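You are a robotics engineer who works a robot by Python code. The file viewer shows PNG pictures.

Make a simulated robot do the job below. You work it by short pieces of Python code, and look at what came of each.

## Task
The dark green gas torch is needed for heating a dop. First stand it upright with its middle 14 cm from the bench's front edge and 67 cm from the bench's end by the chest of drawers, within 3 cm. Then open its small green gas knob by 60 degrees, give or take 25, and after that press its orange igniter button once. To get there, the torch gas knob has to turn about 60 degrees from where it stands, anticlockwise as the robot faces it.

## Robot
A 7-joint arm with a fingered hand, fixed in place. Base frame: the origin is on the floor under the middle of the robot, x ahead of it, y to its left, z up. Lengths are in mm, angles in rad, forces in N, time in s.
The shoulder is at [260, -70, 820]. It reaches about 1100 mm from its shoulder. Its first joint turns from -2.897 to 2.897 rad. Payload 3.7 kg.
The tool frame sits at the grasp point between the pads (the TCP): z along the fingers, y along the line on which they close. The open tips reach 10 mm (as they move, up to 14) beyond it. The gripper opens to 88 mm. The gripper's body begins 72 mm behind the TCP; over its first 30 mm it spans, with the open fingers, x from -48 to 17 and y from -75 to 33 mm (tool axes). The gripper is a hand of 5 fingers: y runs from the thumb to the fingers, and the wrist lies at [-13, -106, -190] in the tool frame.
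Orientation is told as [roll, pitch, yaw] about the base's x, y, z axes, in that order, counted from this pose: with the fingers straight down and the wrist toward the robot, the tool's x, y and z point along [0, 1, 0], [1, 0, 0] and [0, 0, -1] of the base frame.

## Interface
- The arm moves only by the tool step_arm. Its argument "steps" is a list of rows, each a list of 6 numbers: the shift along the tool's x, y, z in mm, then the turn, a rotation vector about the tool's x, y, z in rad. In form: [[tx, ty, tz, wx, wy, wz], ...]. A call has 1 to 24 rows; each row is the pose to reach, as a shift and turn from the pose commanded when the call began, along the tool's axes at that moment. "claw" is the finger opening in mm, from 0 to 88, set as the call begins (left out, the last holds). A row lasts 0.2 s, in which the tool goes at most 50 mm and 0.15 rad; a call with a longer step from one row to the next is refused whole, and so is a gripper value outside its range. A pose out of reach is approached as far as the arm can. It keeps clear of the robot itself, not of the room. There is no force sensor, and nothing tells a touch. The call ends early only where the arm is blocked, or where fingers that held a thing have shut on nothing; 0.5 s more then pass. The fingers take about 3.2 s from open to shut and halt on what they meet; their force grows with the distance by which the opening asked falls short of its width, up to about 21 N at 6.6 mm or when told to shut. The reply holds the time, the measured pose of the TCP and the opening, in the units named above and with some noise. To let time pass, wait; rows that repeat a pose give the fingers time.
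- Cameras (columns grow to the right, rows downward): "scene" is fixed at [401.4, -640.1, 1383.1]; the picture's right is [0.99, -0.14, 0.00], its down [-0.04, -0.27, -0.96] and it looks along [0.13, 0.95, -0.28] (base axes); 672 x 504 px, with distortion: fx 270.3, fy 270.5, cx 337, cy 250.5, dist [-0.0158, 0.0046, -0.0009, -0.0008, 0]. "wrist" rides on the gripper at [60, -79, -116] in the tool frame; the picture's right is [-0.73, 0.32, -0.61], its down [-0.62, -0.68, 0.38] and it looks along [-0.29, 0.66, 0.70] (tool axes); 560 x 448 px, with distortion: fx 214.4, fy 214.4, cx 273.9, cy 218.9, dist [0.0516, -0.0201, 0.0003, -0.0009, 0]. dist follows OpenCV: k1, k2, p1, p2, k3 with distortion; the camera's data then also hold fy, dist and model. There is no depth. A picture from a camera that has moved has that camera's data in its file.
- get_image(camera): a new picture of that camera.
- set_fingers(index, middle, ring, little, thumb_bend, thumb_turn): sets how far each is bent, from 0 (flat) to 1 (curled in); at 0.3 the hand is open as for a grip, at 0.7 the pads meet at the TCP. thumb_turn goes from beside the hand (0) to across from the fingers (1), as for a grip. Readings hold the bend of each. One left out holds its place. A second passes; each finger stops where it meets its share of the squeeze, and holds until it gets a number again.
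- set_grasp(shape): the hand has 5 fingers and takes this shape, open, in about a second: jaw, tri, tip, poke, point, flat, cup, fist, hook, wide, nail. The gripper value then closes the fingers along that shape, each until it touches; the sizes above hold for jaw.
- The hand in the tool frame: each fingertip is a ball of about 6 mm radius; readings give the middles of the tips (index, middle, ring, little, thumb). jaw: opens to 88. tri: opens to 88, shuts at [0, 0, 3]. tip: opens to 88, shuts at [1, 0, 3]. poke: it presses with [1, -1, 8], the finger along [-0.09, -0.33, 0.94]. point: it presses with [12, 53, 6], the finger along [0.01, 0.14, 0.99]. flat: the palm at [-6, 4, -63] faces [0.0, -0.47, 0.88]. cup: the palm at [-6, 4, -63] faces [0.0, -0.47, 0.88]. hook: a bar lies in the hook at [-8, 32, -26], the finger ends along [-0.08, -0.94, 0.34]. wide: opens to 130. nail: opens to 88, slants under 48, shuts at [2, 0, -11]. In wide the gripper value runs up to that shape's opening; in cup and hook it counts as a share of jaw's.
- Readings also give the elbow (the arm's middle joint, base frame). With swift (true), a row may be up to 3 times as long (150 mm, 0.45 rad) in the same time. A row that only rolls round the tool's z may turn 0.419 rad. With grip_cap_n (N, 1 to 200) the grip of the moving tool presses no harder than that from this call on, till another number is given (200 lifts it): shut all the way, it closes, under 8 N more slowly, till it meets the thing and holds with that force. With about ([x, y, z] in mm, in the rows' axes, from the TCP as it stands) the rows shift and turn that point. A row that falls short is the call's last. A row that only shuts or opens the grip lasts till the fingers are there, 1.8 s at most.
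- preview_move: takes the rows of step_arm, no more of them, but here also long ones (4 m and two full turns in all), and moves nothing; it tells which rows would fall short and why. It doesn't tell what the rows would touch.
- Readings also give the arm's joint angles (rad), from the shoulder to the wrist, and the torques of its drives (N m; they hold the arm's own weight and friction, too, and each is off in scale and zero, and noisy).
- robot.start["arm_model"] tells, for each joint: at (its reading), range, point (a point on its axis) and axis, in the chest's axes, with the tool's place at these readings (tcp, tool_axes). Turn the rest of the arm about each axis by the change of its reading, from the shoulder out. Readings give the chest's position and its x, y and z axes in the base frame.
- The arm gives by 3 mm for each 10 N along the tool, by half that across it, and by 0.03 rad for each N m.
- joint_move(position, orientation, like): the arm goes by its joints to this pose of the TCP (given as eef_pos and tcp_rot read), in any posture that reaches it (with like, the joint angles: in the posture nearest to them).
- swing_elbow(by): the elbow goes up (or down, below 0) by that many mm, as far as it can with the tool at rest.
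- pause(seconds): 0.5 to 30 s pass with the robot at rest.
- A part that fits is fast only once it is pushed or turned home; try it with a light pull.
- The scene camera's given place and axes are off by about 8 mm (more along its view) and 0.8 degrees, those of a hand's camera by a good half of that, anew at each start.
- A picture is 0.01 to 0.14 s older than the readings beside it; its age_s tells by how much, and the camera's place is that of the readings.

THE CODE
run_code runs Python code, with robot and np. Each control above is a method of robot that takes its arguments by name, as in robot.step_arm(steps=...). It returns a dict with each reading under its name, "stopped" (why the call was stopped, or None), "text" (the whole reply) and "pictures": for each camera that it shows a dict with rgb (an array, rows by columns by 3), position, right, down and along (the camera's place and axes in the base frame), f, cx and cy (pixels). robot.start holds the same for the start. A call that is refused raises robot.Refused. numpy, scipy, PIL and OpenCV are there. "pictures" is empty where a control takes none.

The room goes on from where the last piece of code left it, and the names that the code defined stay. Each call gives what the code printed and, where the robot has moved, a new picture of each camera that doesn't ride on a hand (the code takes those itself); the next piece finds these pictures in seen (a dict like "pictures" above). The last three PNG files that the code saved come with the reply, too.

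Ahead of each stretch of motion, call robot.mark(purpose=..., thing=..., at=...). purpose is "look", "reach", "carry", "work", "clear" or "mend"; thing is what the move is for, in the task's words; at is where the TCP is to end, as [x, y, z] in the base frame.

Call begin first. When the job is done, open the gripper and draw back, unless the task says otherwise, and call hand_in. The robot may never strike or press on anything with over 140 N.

Request:
begin()

```text
The code runs in /workdir/runs/start0.
time_s: 0.0
eef_pos: [414.6, -206.0, 1138.4]
tcp_rot: [-0.001, 0.0, -0.001]
width: 87.6
shape: jaw
bend: [0.3, 0.3, 0.3, 0.3, 0.3, 0.97]
fingertips: [[5.4, 49.1, 2.4], [-8.6, 49.8, 2.7], [-23.0, 49.6, 0.5], [-35.7, 48.3, -16.6], [0.3, -50.1, 0.9]]
joint angles: [0.161, -0.775, -0.328, 2.047, 0.051, 1.253, -0.469]
joint torques: [-0.34, 6.98, 1.09, -9.2, 0.44, -0.29, -0.1]
elbow: [-34.1, -35.9, 1181.1]
chest position: [260.9, -0.7, 819.3]
chest axes: [[1.0, 0.0, -0.0005], [0.0, 1.0, 0.0004], [0.0005, -0.0004, 1.0]]
at 0 s; pictures: scene
```

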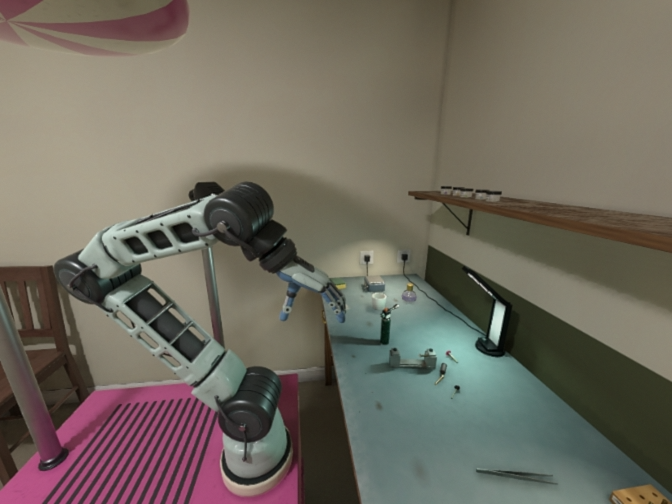

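```python
import cv2, json
from PIL import Image
s=robot.start
for k,v in s.items():
    if k!='pictures': print(k, v)
p=s['pictures']['scene']
print({k:v for k,v in p.items() if k!='rgb'})
w=robot.get_image(camera='wrist')
pw=w['pictures']['wrist']
print({k:v for k,v in pw.items() if k!='rgb'})
Image.fromarray(pw['rgb']).resize((1120,896),Image.LANCZOS).save('w0.png')
Image.fromarray(p['rgb'][240:420,300:540]).resize((1440,1080),Image.LANCZOS).save('s0.png')
```

```text
stopped None
text time_s: 0.0
eef_pos: [414.6, -206.0, 1138.4]
tcp_rot: [-0.001, 0.0, -0.001]
width: 87.6
shape: jaw
bend: [0.3, 0.3, 0.3, 0.3, 0.3, 0.97]
fingertips: [[5.4, 49.1, 2.4], [-8.6, 49.8, 2.7], [-23.0, 49.6, 0.5], [-35.7, 48.3, -16.6], [0.3, -50.1, 0.9]]
joint angles: [0.161, -0.775, -0.328, 2.047, 0.051, 1.253, -0.469]
joint torques: [-0.34, 6.98, 1.09, -9.2, 0.44, -0.29, -0.1]
elbow: [-34.1, -35.9, 1181.1]
chest position: [260.9, -0.7, 819.3]
chest axes: [[1.0, 0.0, -0.0005], [0.0, 1.0, 0.0004], [0.0005, -0.0004, 1.0]]
time_s 0.0
eef_pos [414.6, -206.0, 1138.4]
tcp_rot [-0.001, 0.0, -0.001]
width 87.6
shape jaw
bend [0.3, 0.3, 0.3, 0.3, 0.3, 0.97]
fingertips [[5.4, 49.1, 2.4], [-8.6, 49.8, 2.7], [-23.0, 49.6, 0.5], [-35.7, 48.3, -16.6], [0.3, -50.1, 0.9]]
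joint angles [0.161, -0.775, -0.328, 2.047, 0.051, 1.253, -0.469]
joint torques [-0.34, 6.98, 1.09, -9.2, 0.44, -0.29, -0.1]
elbow [-34.1, -35.9, 1181.1]
chest position [260.9, -0.7, 819.3]
chest axes [[1.0, 0.0, -0.0005], [0.0, 1.0, 0.0004], [0.0005, -0.0004, 1.0]]
arm_model {'at': [0.16074, -0.77475, -0.32865, 2.04675, 0.05061, 1.25402, -0.47019], 'range': [[-2.86234, 2.86234], [-1.46608, 2.05949], [-2.56563, 2.56563], [0.03491, 2.56563], [-2.86234, 2.86234], [-2.00713, 2.00713], [-3.00197, 3.00197]], 'point': [[-0.3, -69.7, -159.5], [-0.4, -69.7, 0.5], [-97.0, -54.0, 100.4], [-296.8, -35.2, 361.3], [-196.4, -96.2, 435.2], [46.6, -217.3, 508.8], [88.7, -217.3, 452.9]], 'axis': [[0.0005, -0.0004, -1.0], [0.16, 0.9871, -0.0003], [-0.6908, 0.1122, 0.7142], [0.379, 0.8975, 0.2256], [0.8638, -0.4306, 0.2616], [0.3617, 0.8915, 0.2728], [0.6024, -0.0001, -0.7982]], 'slides': [False, False, False, False, False, False, False], 'tcp': [152.6, -204.7, 319.1], 'tool_axes': [[0.0, 1.0, -0.0001], [1.0, 0.0, 0.0007], [0.0007, -0.0001, -1.0]]}
{'position': array([ 401.4, -640.1, 1383.1]), 'right': array([ 0.9902, -0.1398,  0.    ]), 'down': array([-0.0387, -0.274 , -0.961 ]), 'along': array([ 0.1344,  0.9515, -0.2767]), 'f': 270.3, 'cx': 337.0, 'cy': 250.5, 'fy': 270.5, 'dist': array([-0.0158,  0.0046, -0.0009, -0.0008,  0.    ]), 'model': 'radial', 'age_s': 0.106}
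{'position': array([ 334.7, -145.4, 1253.5]), 'right': array([ 0.3232, -0.7261,  0.6069]), 'down': array([-0.681 , -0.6237, -0.3836]), 'along': array([ 0.6571, -0.2894, -0.6961]), 'f': 214.4, 'cx': 273.9, 'cy': 218.9, 'fy': 214.4, 'dist': array([ 0.0516, -0.0201,  0.0003, -0.0009,  0.    ]), 'model': 'radial', 'age_s': 0.117}
at 0 s; pictures: w0.png, s0.png
```

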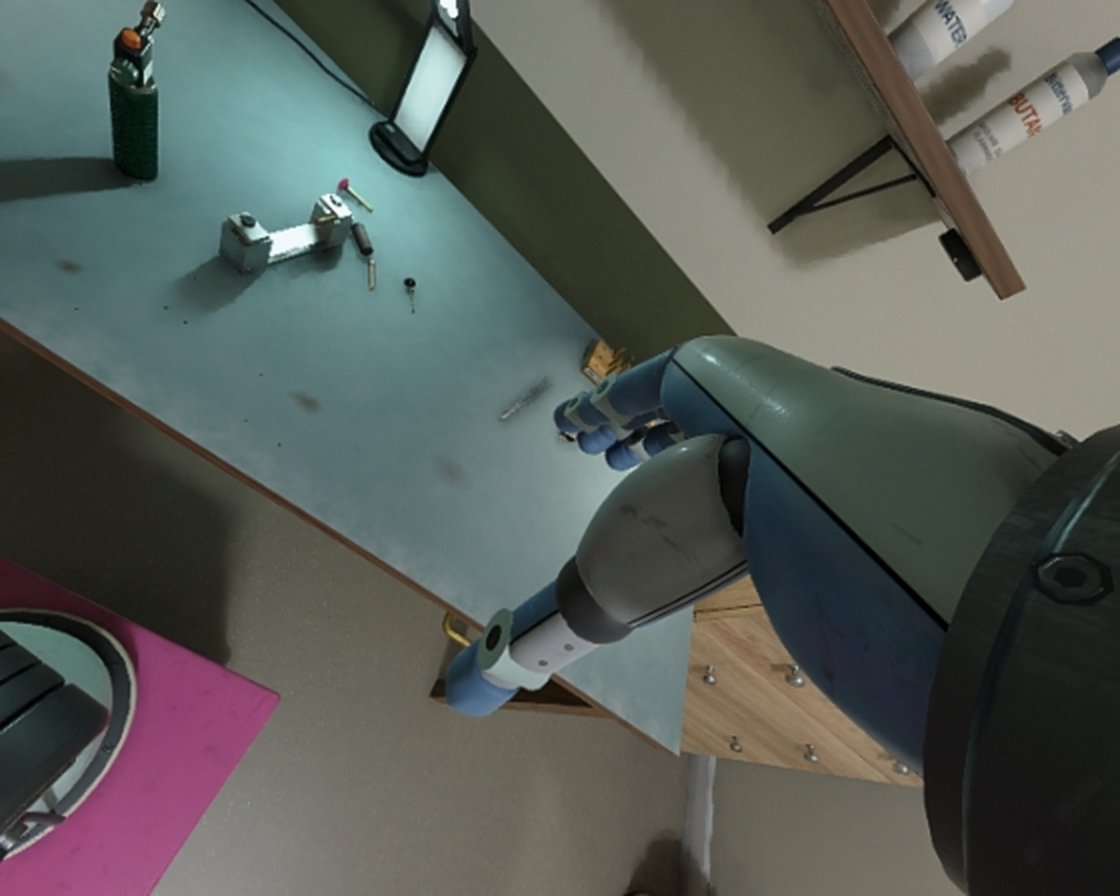

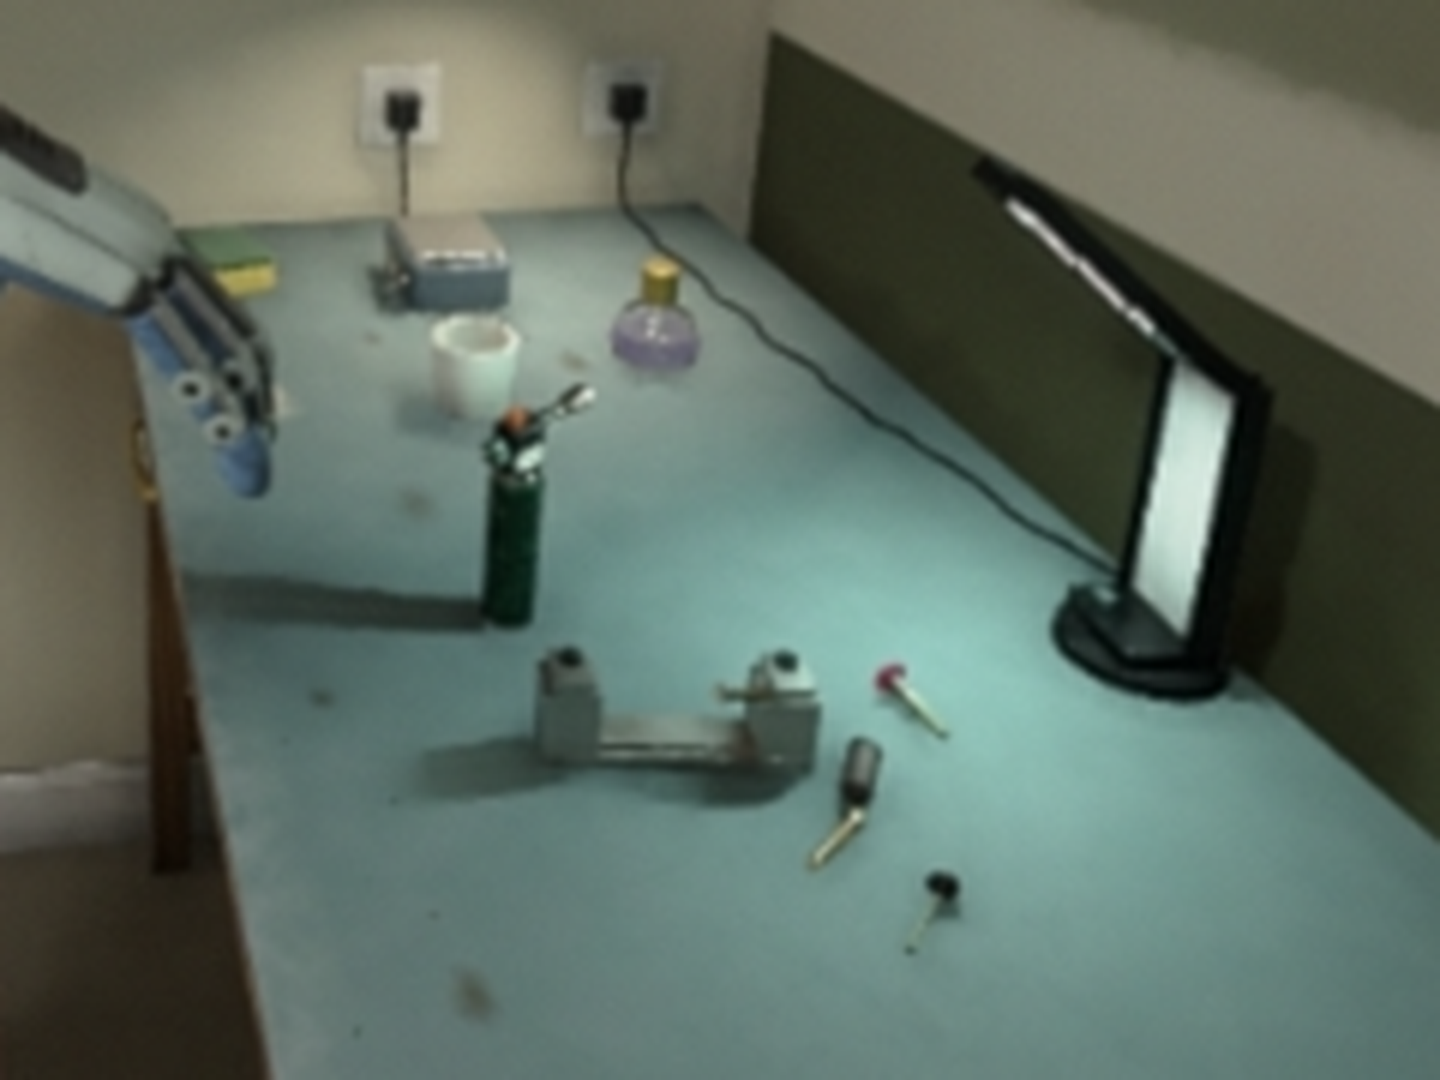

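```python
from scipy.spatial.transform import Rotation as Rot
from scipy.optimize import least_squares
from PIL import ImageDraw
def grab(cam,n=8):
    ims=[];
    for i in range(n):
        r=robot.get_image(camera=cam); ims.append(r['pictures'][cam])
    q=dict(ims[-1]); q['rgb']=np.mean([i['rgb'].astype(float) for i in ims],0)
    for k in ('position','right','down','along'): q[k]=np.mean([i[k] for i in ims],0)
    q['r']={k:v for k,v in r.items() if k!='pictures'}
    return q
def K(p): return np.array([[p['f'],0,p['cx']],[0,p['fy'],p['cy']],[0,0,1.]])
def RC(p): return np.array([p['right'],p['down'],p['along']]).T
def ray(p,uv):
    n=cv2.undistortPointsIter(np.array(uv,float).reshape(1,1,2),K(p),np.array(p['dist']),None,None,(3,100,1e-10)).ravel()
    d=RC(p)@np.array([n[0],n[1],1]); return np.array(p['position']),d/np.linalg.norm(d)
def proj(p,X):
    X=np.atleast_2d(np.array(X,float)); c=(X-p['position'])@RC(p)
    return cv2.projectPoints(c,np.zeros(3),np.zeros(3),K(p),np.array(p['dist']))[0].reshape(-1,2)
def onz(p,uv,z):
    o,d=ray(p,uv); return o+d*(z-o[2])/d[2]
def tri(obs):
    A=np.zeros((3,3));b=np.zeros(3);rs=[]
    for p,uv in obs:
        o,d=ray(p,uv);M=np.eye(3)-np.outer(d,d);A+=M;b+=M@o;rs.append((o,M))
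    X=np.linalg.solve(A,b); return X,[float(np.linalg.norm(M@(X-o))) for o,M in rs]
def crop(p,box,name,sc=None,gamma=1.0,pts=None,step=10,lines=None):
    x0,y0,x1,y1=box
    if sc is None: sc=max(1,int(min(1200/(x1-x0),1100/(y1-y0))))
    a=(np.clip(p['rgb'][y0:y1,x0:x1]/255.,0,1)**gamma*255).astype(np.uint8)
    im=Image.fromarray(a).resize(((x1-x0)*sc,(y1-y0)*sc),Image.BICUBIC); d=ImageDraw.Draw(im)
    for x in range(-(-x0//step)*step,x1,step):
        X=(x-x0+.5)*sc; d.line([X,0,X,8],fill='yellow'); d.text((X+2,8),str(x),fill='yellow')
        for y in range(-(-y0//step)*step,y1,step):
            Y=(y-y0+.5)*sc; d.rectangle([X-.5,Y-.5,X+.5,Y+.5],fill='yellow')
    for y in range(-(-y0//step)*step,y1,step):
        Y=(y-y0+.5)*sc; d.line([0,Y,8,Y],fill='yellow'); d.text((10,Y-5),str(y),fill='yellow')
    if pts is not None:
        for u,v in pts:
            X=(u-x0+.5)*sc;Y=(v-y0+.5)*sc; d.ellipse([X-2,Y-2,X+2,Y+2],fill='red')
    if lines is not None:
        for L in lines:
            d.line([((u-x0+.5)*sc,(v-y0+.5)*sc) for u,v in L],fill='magenta',width=1)
    im.save(name)
S0=grab('scene',12);W0=grab('wrist',12)
print(W0['r'])
crop(W0,(35,0,115,100),'a.png',gamma=.7)
crop(S0,(365,295,410,350),'b.png',gamma=.7,step=5)
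crop(W0,(100,70,240,170),'c.png',gamma=.9)
```

```text
{'stopped': None, 'text': 'taken', 'taken': ''}
at 0 s; pictures: a.png, b.png, c.png
```

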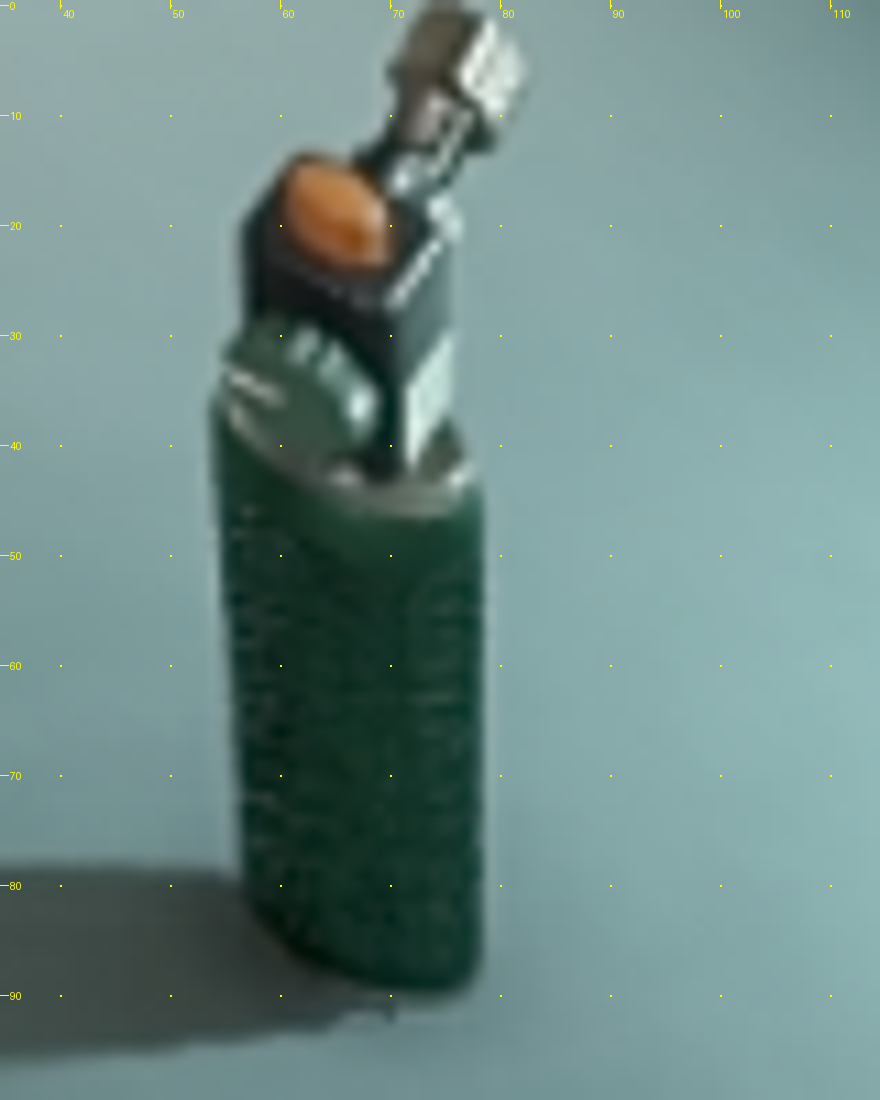

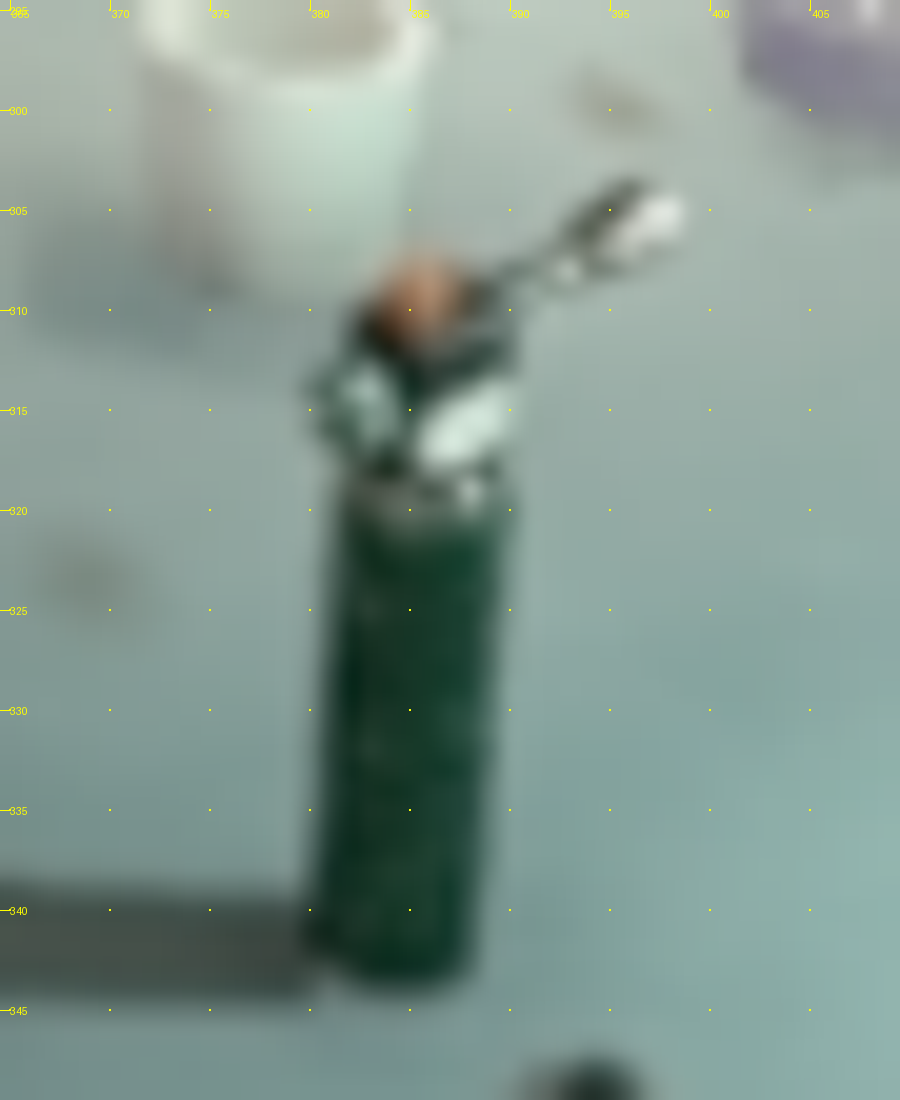

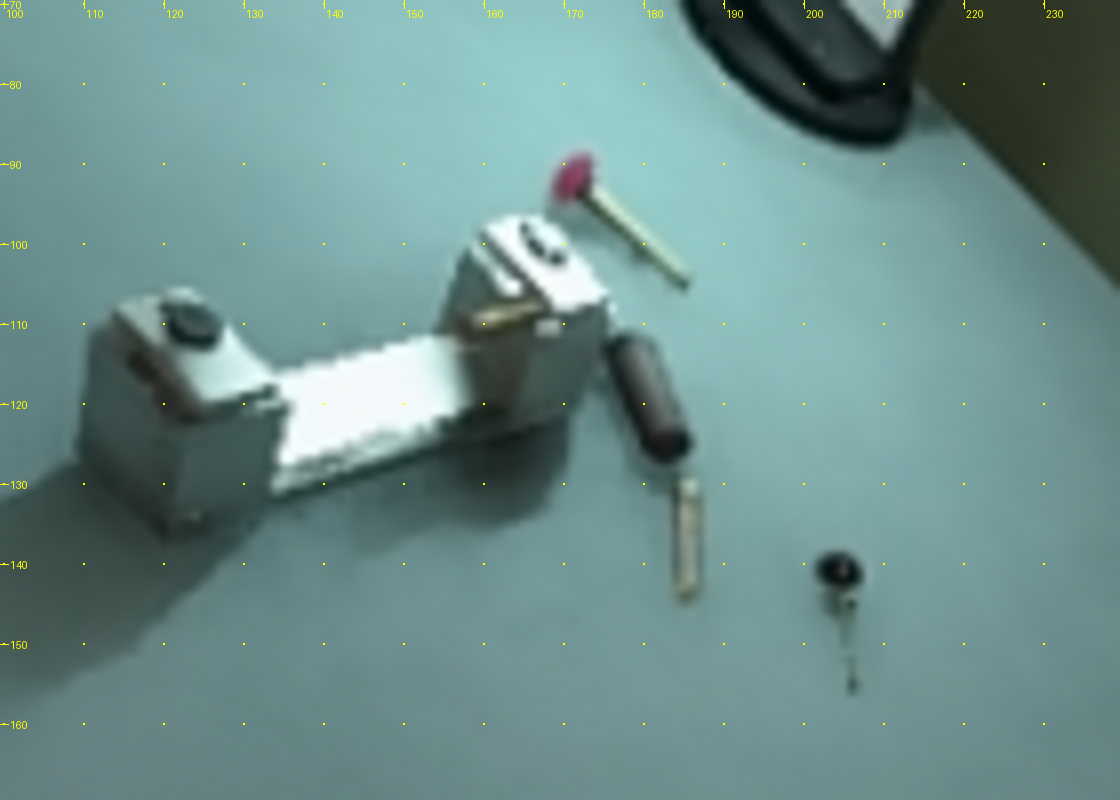

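```python
crop(S0,(330,330,480,440),'a.png')
crop(S0,(330,400,672,504),'b.png',sc=4,step=20)
crop(W0,(200,280,400,448),'c.png',gamma=.8)
```

```text
at 0 s; pictures: a.png, b.png, c.png
```

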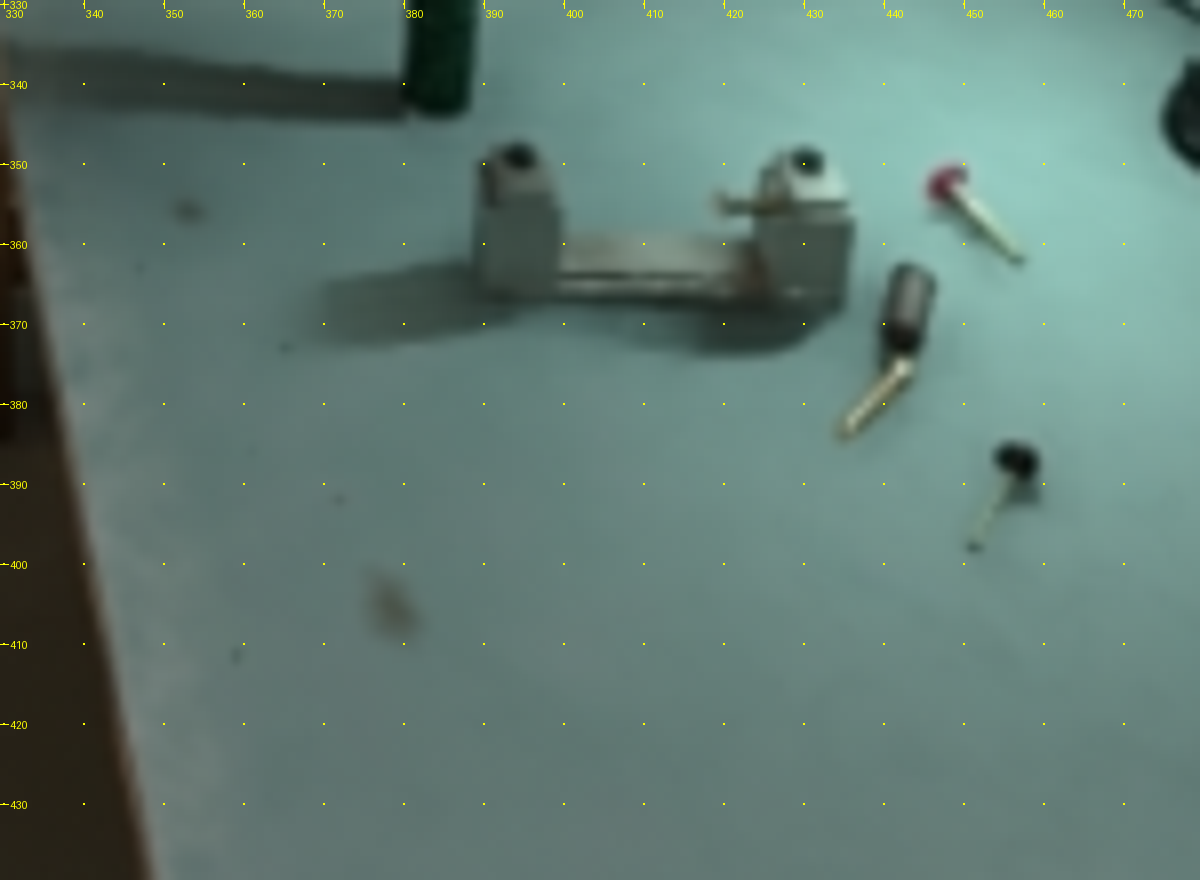

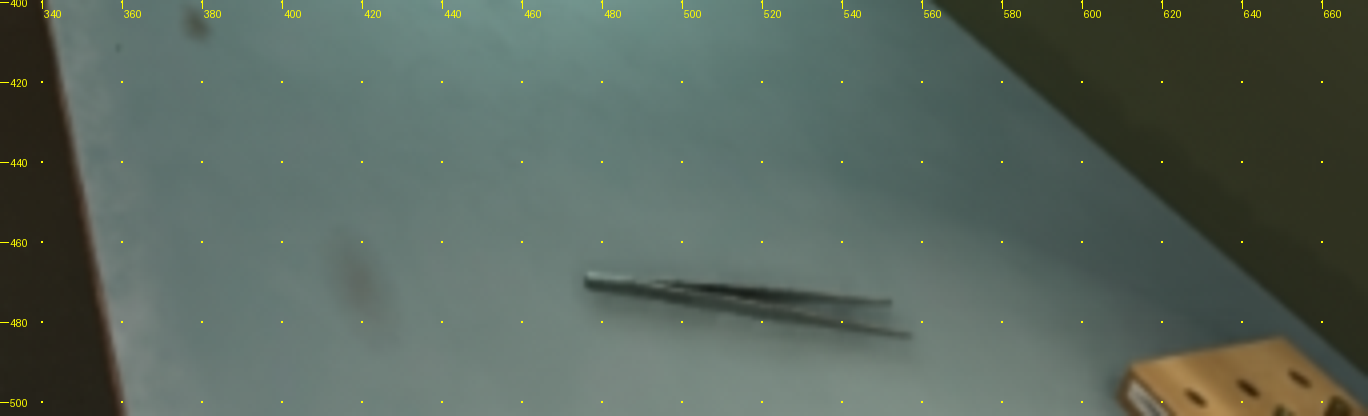

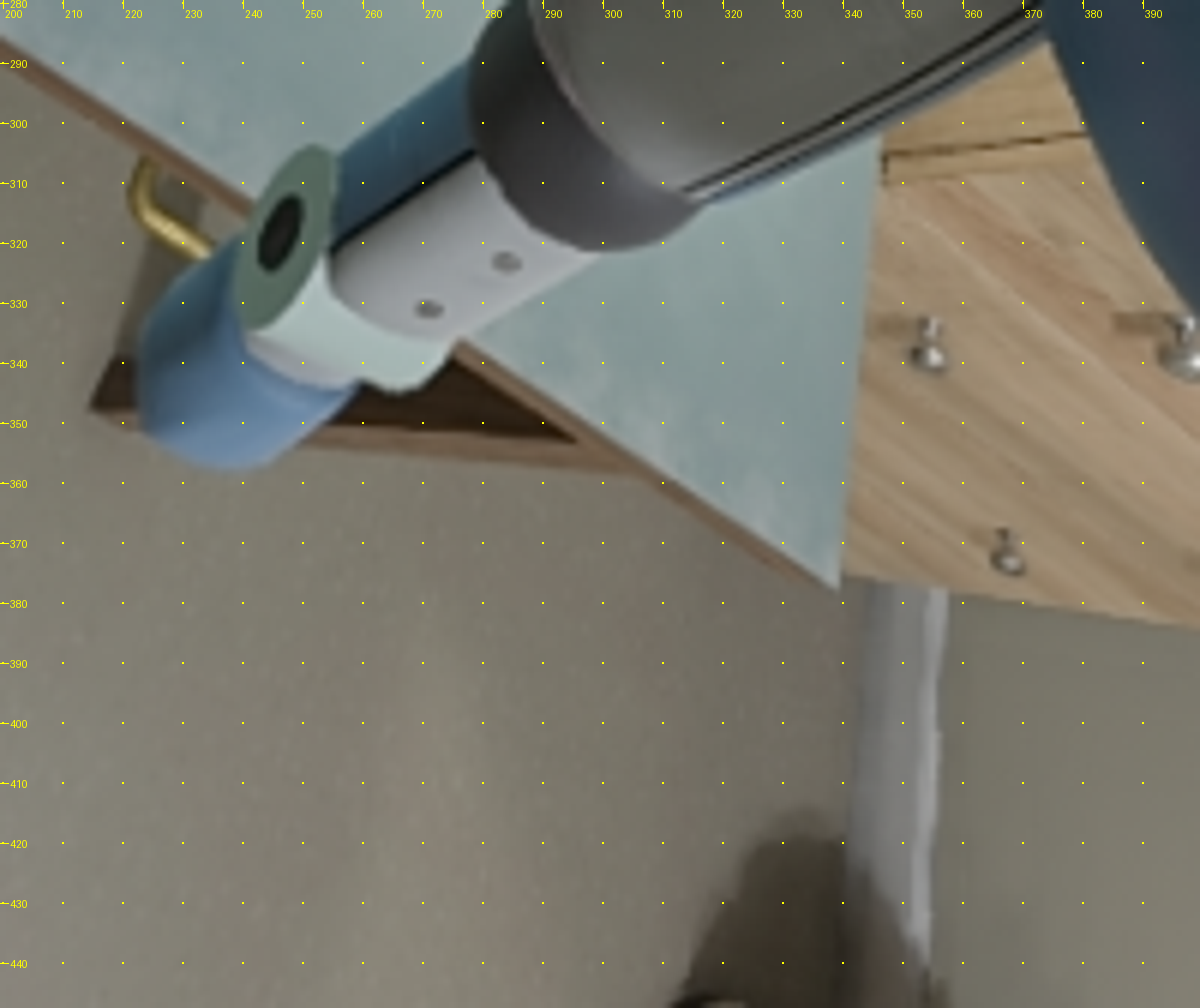

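```python
crop(W0,(0,110,200,270),'a.png',gamma=.8)
crop(W0,(190,150,350,270),'b.png',gamma=.8)
crop(S0,(300,240,450,340),'c.png')
```

```text
at 0 s; pictures: a.png, b.png, c.png
```

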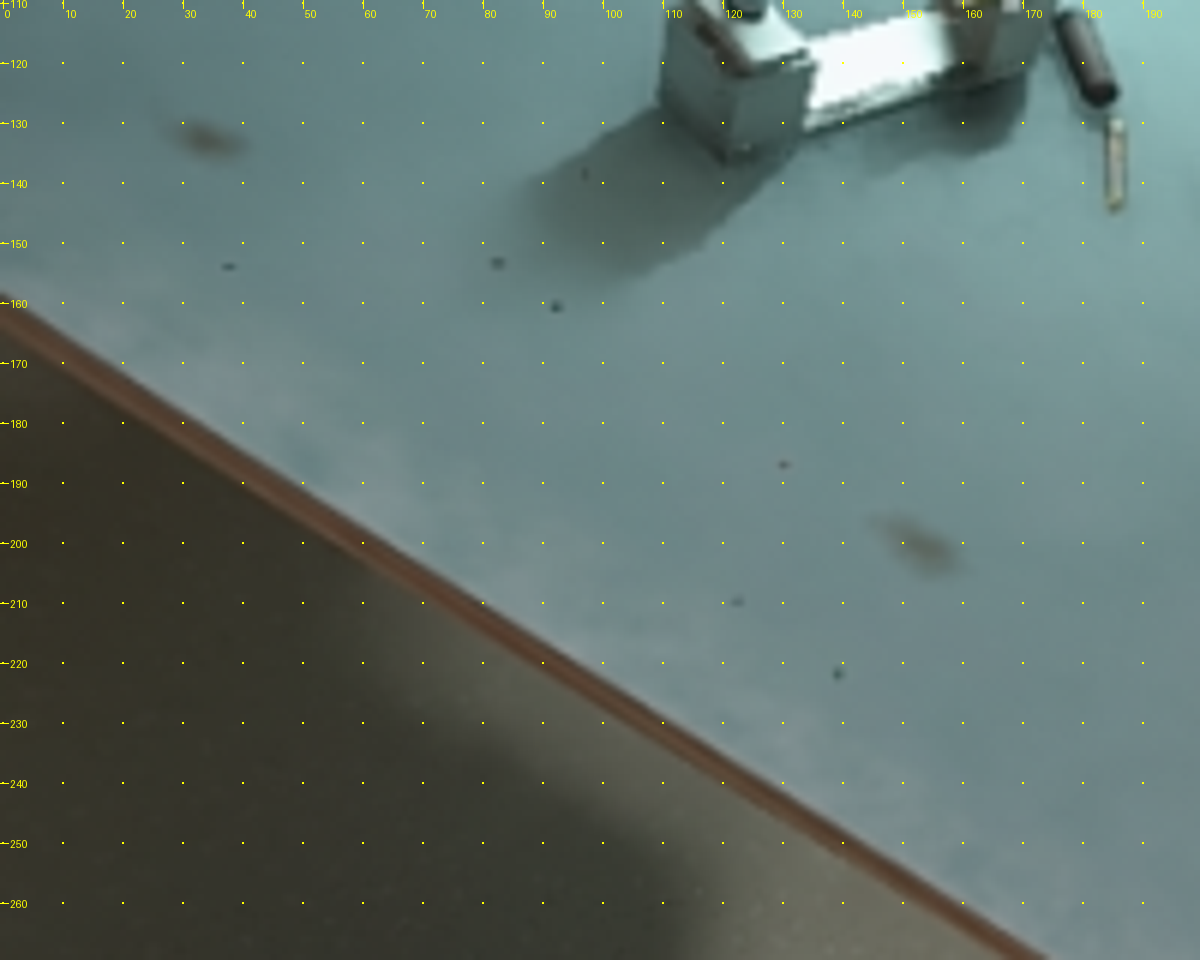

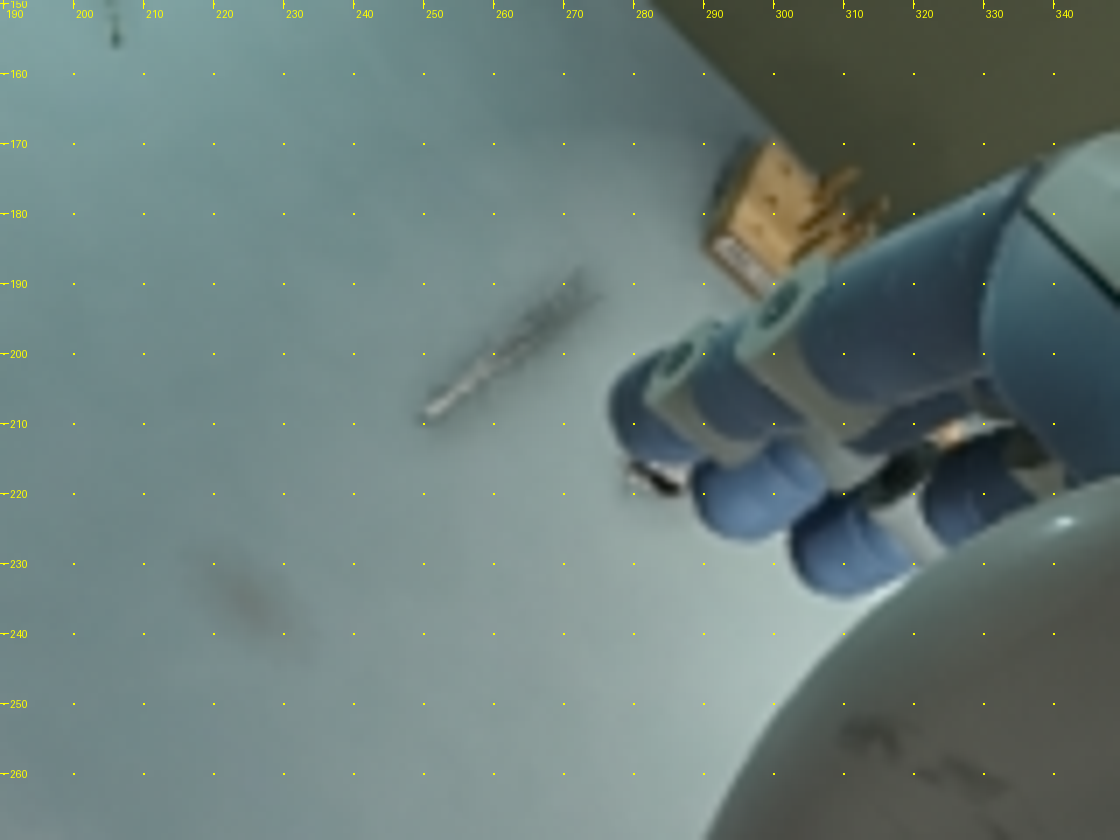

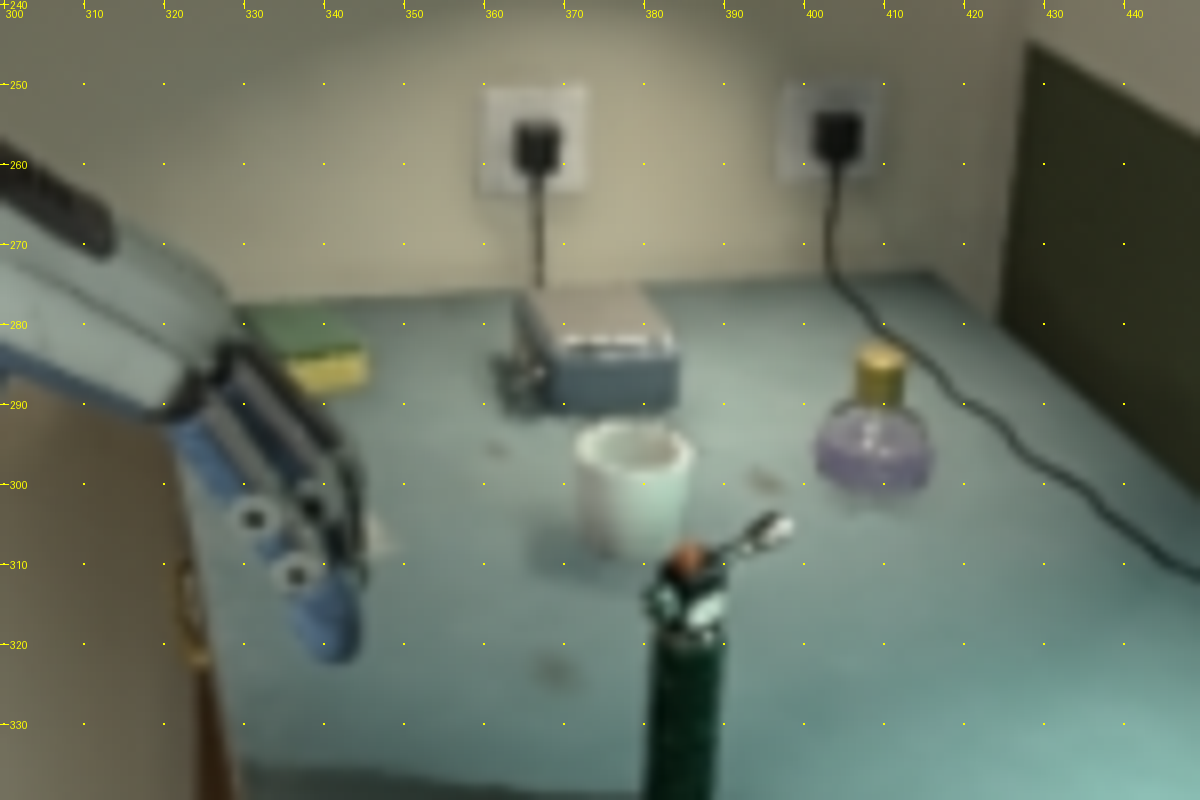

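```python
M={ # name: (scene, wrist)
'stain1':((353,355.8),(34.3,132.9)),
'sp1':((347,363),(37.7,154)),
'sp2':((365.1,372.9),(92.3,160.6)),
'sp3':((371.9,391.9),(130.1,187)),
'sp4':((359.1,411.5),(139.2,221.9)),
'stain2':((378.6,405.6),(152.6,200.5)),
'stain3':((419,469.5),(224.3,234.7)),
'pink':((447.7,352.3),(171,91.4)),
'pinktip':((457,362.2),(185.2,105.2)),
'black':((456.6,387.1),(204.5,140.7)),
'blacktip':((451.3,397.8),(206,155.2)),
'brasstip':((434.9,383.6),(185.3,144.3)),
'scr1':((394.3,349.1),(123.5,110)),
'scr2':((430.3,349.7),(168,99.5)),
'tw':((476.5,469.3),(249.8,209.5)),
'button':((385.7,309.2),(65,18.5)),
'nozzle':((396,305.5),(76,6)),
}
for k,(a,b) in M.items():
    X,e=tri([(S0,a),(W0,b)]);print(k,X.round(1),np.round(e,1))
```

```text
stain1 [570.5 156.8 760.9] [1. 1.]
sp1 [542.2 122.3 760.6] [1.8 1.8]
sp2 [593.   68.1 760.4] [0.7 0.7]
sp3 [593.7 -13.  761. ] [0.9 0.9]
sp4 [540.5 -76.6 762.9] [1.3 1.3]
stain2 [599.5 -62.3 759.6] [1.1 1.1]
stain3 [ 638.6 -240.9  761.4] [0.6 0.6]
pink [908.1 117.6 770. ] [1.4 1.4]
pinktip [917.9  73.  761.1] [0.5 0.5]
black [849.4 -37.5 768. ] [1. 1.]
blacktip [815.  -68.  762.1] [0.1 0.1]
brasstip [792.5 -12.3 764.5] [0.3 0.3]
scr1 [698.6  96.7 819.8] [0.4 0.4]
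scr2 [816.1  75.9 821.1] [1.5 1.5]
tw [ 759.6 -262.8  767. ] [1.1 1.1]
button [704.9 222.  900.8] [0.9 0.9]
nozzle [753.6 247.7 898.2] [0.1 0.1]
at 0 s; pictures: none, as the robot has not moved
```

```python
ZT=761
for uv in [(0,158.3),(50,191),(100,222.5),(150,253.8),(200,285.5),(230,305.3),(280,338),(320,364.8),(339,377.6),(341,358),(343.5,335),(346.5,303)]:
    print(uv,onz(W0,uv,ZT).round(1))
for uv in [(322,300),(329.5,336),(341.3,400),(349.5,439),(360.5,500),(416,273.5),(330,277.5),(565,400),(650,474)]:
    print('S',uv,onz(S0,uv,ZT).round(1))
for uv in [(56.5,80),(60,85),(66,88.5),(73,89.8),(78,86)]:
    print('base',onz(W0,uv,ZT).round(1))
for uv in [(380,341.5),(384,344.3),(388.2,342)]:
    print('baseS',onz(S0,uv,ZT).round(1))
print(tri([(S0,(381.7,315)),(W0,(60.7,36.3))]))
# ortho
def ortho(p,x0,x1,y0,y1,z,res=2):
    xs=np.arange(x1,x0,-res); ys=np.arange(y1,y0,-res)
    XX,YY=np.meshgrid(xs,ys,indexing='ij'); P=np.stack([XX,YY,np.full_like(XX,z,dtype=float)],-1).reshape(-1,3)
    uv=proj(p,P); c=(P-p['position'])@RC(p)
    bad=(c[:,2]<=0)|(np.hypot(c[:,0],c[:,1])>1.8*c[:,2]); uv[bad]=-100
    uv=uv.reshape(XX.shape+(2,)).astype(np.float32)
    return cv2.remap(p['rgb'].astype(np.uint8),uv[...,0],uv[...,1],cv2.INTER_CUBIC)
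o=ortho(W0,300,1200,-1200,400,ZT,1.25)
Image.fromarray(o).save('a.png')
```

```text
(0, 158.3) [498.  140.5 761. ]
(50, 191) [497.6  58.7 761. ]
(100, 222.5) [497.5 -31.1 761. ]
(150, 253.8) [ 497.6 -135.   761. ]
(200, 285.5) [ 497.6 -258.1  761. ]
(230, 305.3) [ 496.8 -343.6  761. ]
(280, 338) [ 497.1 -506.4  761. ]
(320, 364.8) [ 496.9 -658.7  761. ]
(339, 377.6) [ 496.7 -739.   761. ]
(341, 358) [ 546.2 -739.4  761. ]
(343.5, 335) [ 612.  -740.6  761. ]
(346.5, 303) [ 719.6 -739.8  761. ]
S (322, 300) [500.8 609.1 761. ]
S (329.5, 336) [502.8 289.6 761. ]
S (341.3, 400) [500.3 -28.8 761. ]
S (349.5, 439) [ 501.8 -148.6  761. ]
S (360.5, 500) [ 499.9 -278.4  761. ]
S (416, 273.5) [1131.9  898.7  761. ]
S (330, 277.5) [576.5 908.7 761. ]
S (565, 400) [1133.5 -123.4  761. ]
S (650, 474) [1128.6 -321.5  761. ]
base [694.7 235.7 761. ]
base [690.2 224.  761. ]
base [692.7 213.8 761. ]
base [701.6 207.  761. ]
base [718.3 211.4 761. ]
baseS [690.6 225.9 761. ]
baseS [700.4 206.6 761. ]
baseS [720.8 218.2 761. ]
(array([686.68214795, 212.29011686, 881.79831084]), [1.1111694005415247, 1.1111694005412989])
at 0 s; pictures: a.png
```

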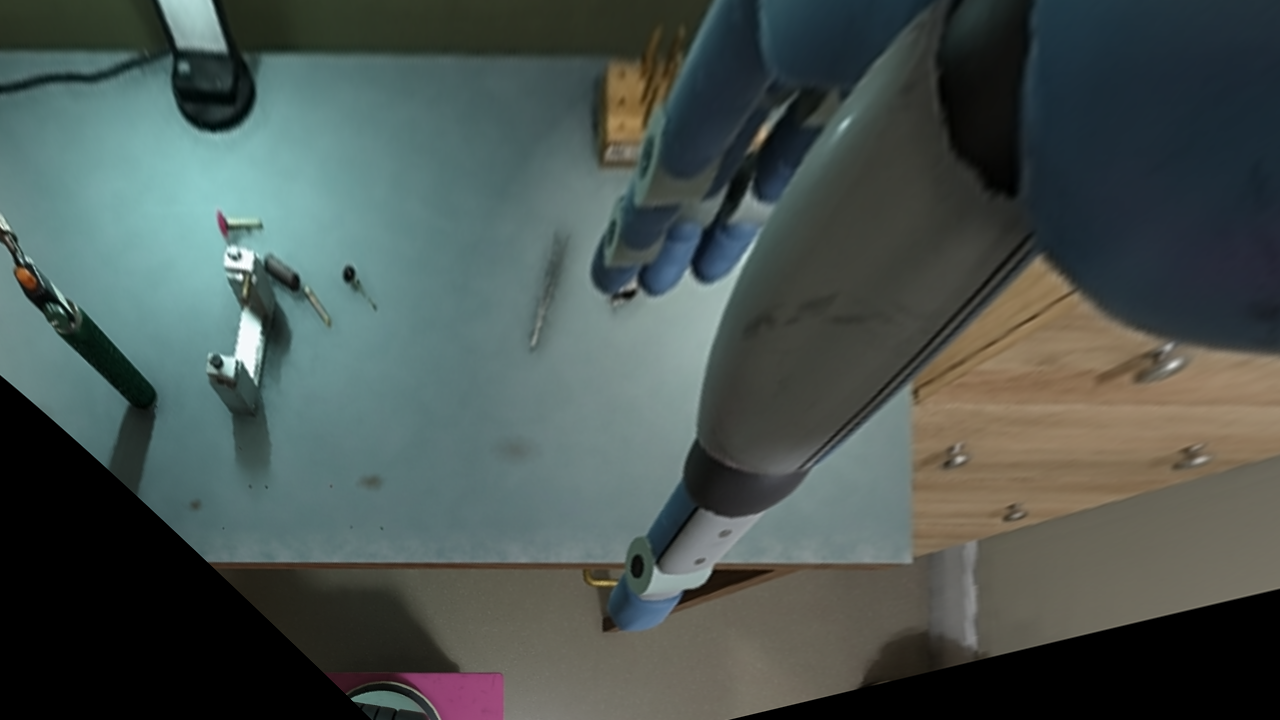

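```python
from scipy.spatial.transform import Slerp
R0=np.array([[0,1,0],[1,0,0],[0,0,-1.]]).T
def pose(r): return np.array(r['eef_pos'],float), Rot.from_euler('xyz',r['tcp_rot']).as_matrix()@R0
def ori(psi,th):
    psi,th=np.radians([psi,th]); h=np.array([np.cos(psi),np.sin(psi),0]); up=np.array([0,0,1.])
    z=h*np.cos(th)-up*np.sin(th); x=h*np.sin(th)+up*np.cos(th); return np.array([x,np.cross(z,x),z]).T
CMD=list(pose(robot.start)); LAST=robot.start
def rows(poses,base=None):
    p0,Ra=base or CMD
    return [[*map(float,Ra.T@(np.array(p)-p0)),*map(float,Rot.from_matrix(Ra.T@R).as_rotvec())] for p,R in poses]
def show(r):
    for k in ('stopped','time_s','eef_pos','tcp_rot','width','shape','bend','fingertips','joint angles','joint torques','elbow'): print(k,r.get(k))
def steps_of(poses,base=None):
    P=[tuple(base or CMD)]+list(poses)
    return np.array([[np.linalg.norm(b[0]-a[0]),Rot.from_matrix(a[1].T@b[1]).magnitude()] for a,b in zip(P,P[1:])])
def go(poses,**kw):
    global CMD,LAST
    r=robot.step_arm(steps=rows(poses),**kw); LAST=r
    CMD=[np.array(poses[-1][0],float),poses[-1][1]]
    if r['stopped']: CMD=list(pose(r)); print(r['text'])
    p,R=pose(r); print('err',(p-poses[-1][0]).round(1),np.degrees(Rot.from_matrix(R@poses[-1][1].T).as_rotvec()).round(2))
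    return r
def bez(C,s):
    C=[np.array(c,float) for c in C]
    while len(C)>1: C=[a*(1-s)+b*s for a,b in zip(C,C[1:])]
    return C[0]
def ease(n,a=.25):
    t=np.arange(1,n+1)/n; v=1/(1-a)
    return np.where(t<a,v*t*t/(2*a),np.where(t>1-a,1-v*(1-t)**2/(2*a),v*(t-a/2)))
def path(ctrl,R1,n,base=None,a=.25,rs=(0,1)):
    p0,Ra=base or CMD; sl=Slerp([0,1],Rot.from_matrix([Ra,R1]))
    return [(bez([p0]+list(ctrl),s),sl(np.clip((s-rs[0])/(rs[1]-rs[0]),0,1)).as_matrix()) for s in ease(n,a)]
SH=np.array([260,-70,820.])
def wr(p,R): w=np.array(p)+R@[-13,-106,-190]; return w.round(),round(np.linalg.norm(w-SH))
print('poles',onz(S0,(52,460),660),onz(S0,(298,375),660),onz(S0,(95,390),660),[onz(S0,(222,v),660) for v in (385,395)])
T0=np.array([707.5,223.5,838]); Rg=ori(-15,25)
pre=T0-Rg[:,2]*85
seq=[(pre,Rg),(T0,Rg),(T0+[0,0,90],Rg),(np.array([639,-70,928.]),ori(-41,25)),(np.array([639,-70,838.]),ori(-41,25))]
seq.append((seq[-1][0]-seq[-1][1][:,2]*40+[0,0,20],ori(-41,30)))
kn=np.array([619,-70,882.])
for a in (-30,0,30):
    seq.append((kn,Rot.from_rotvec([-np.radians(a),0,0]).as_matrix()@ori(2,68)))
seq.append((np.array([636,-70,930.]),ori(2,90)))
for q in seq: print(wr(*q))
print(robot.preview_move(steps=rows(seq)))
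```

```text
poles [-265.80229063  -20.19340541  660.        ] [374.56456991 207.38944766 660.        ] [-324.18293024  227.71536768  660.        ] [array([107.01965677, 193.87121688, 660.        ]), array([118.891093  , 146.66133283, 660.        ])]
(array([489., 392., 942.]), 530)
(array([563., 372., 907.]), 543)
(array([563., 372., 997.]), 564)
(array([574., 127., 997.]), 411)
(array([574., 127., 907.]), 381)
(array([552., 146., 959.]), 389)
(array([ 532.,  -66., 1082.]), 378)
(array([ 532.,   33., 1053.]), 373)
(array([532., 105., 979.]), 360)
(array([ 619.,   35., 1120.]), 480)
{'stopped': None, 'text': "would fall short: row 1, 2, 3, 4, 5, 6, 7 (row 1: the arm would meet the robot's body; short by 117.0 mm and 0.436 rad; another posture of the arm reaches the last pose)\nfingertips at the last pose, as now bent (base frame): [[641.0, -118.0, 928.0], [627.0, -119.0, 927.0], [613.0, -120.0, 930.0], [600.0, -118.0, 946.0], [633.0, -19.0, 929.0]]", 'would fall short': "row 1, 2, 3, 4, 5, 6, 7 (row 1: the arm would meet the robot's body; short by 117.0 mm and 0.436 rad; another posture of the arm reaches the last pose)", 'fingertips at the last pose, as now bent (base frame)': [[641.0, -118.0, 928.0], [627.0, -119.0, 927.0], [613.0, -120.0, 930.0], [600.0, -118.0, 946.0], [633.0, -19.0, 929.0]], 'pictures': {}}
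at 0 s; pictures: scene
```

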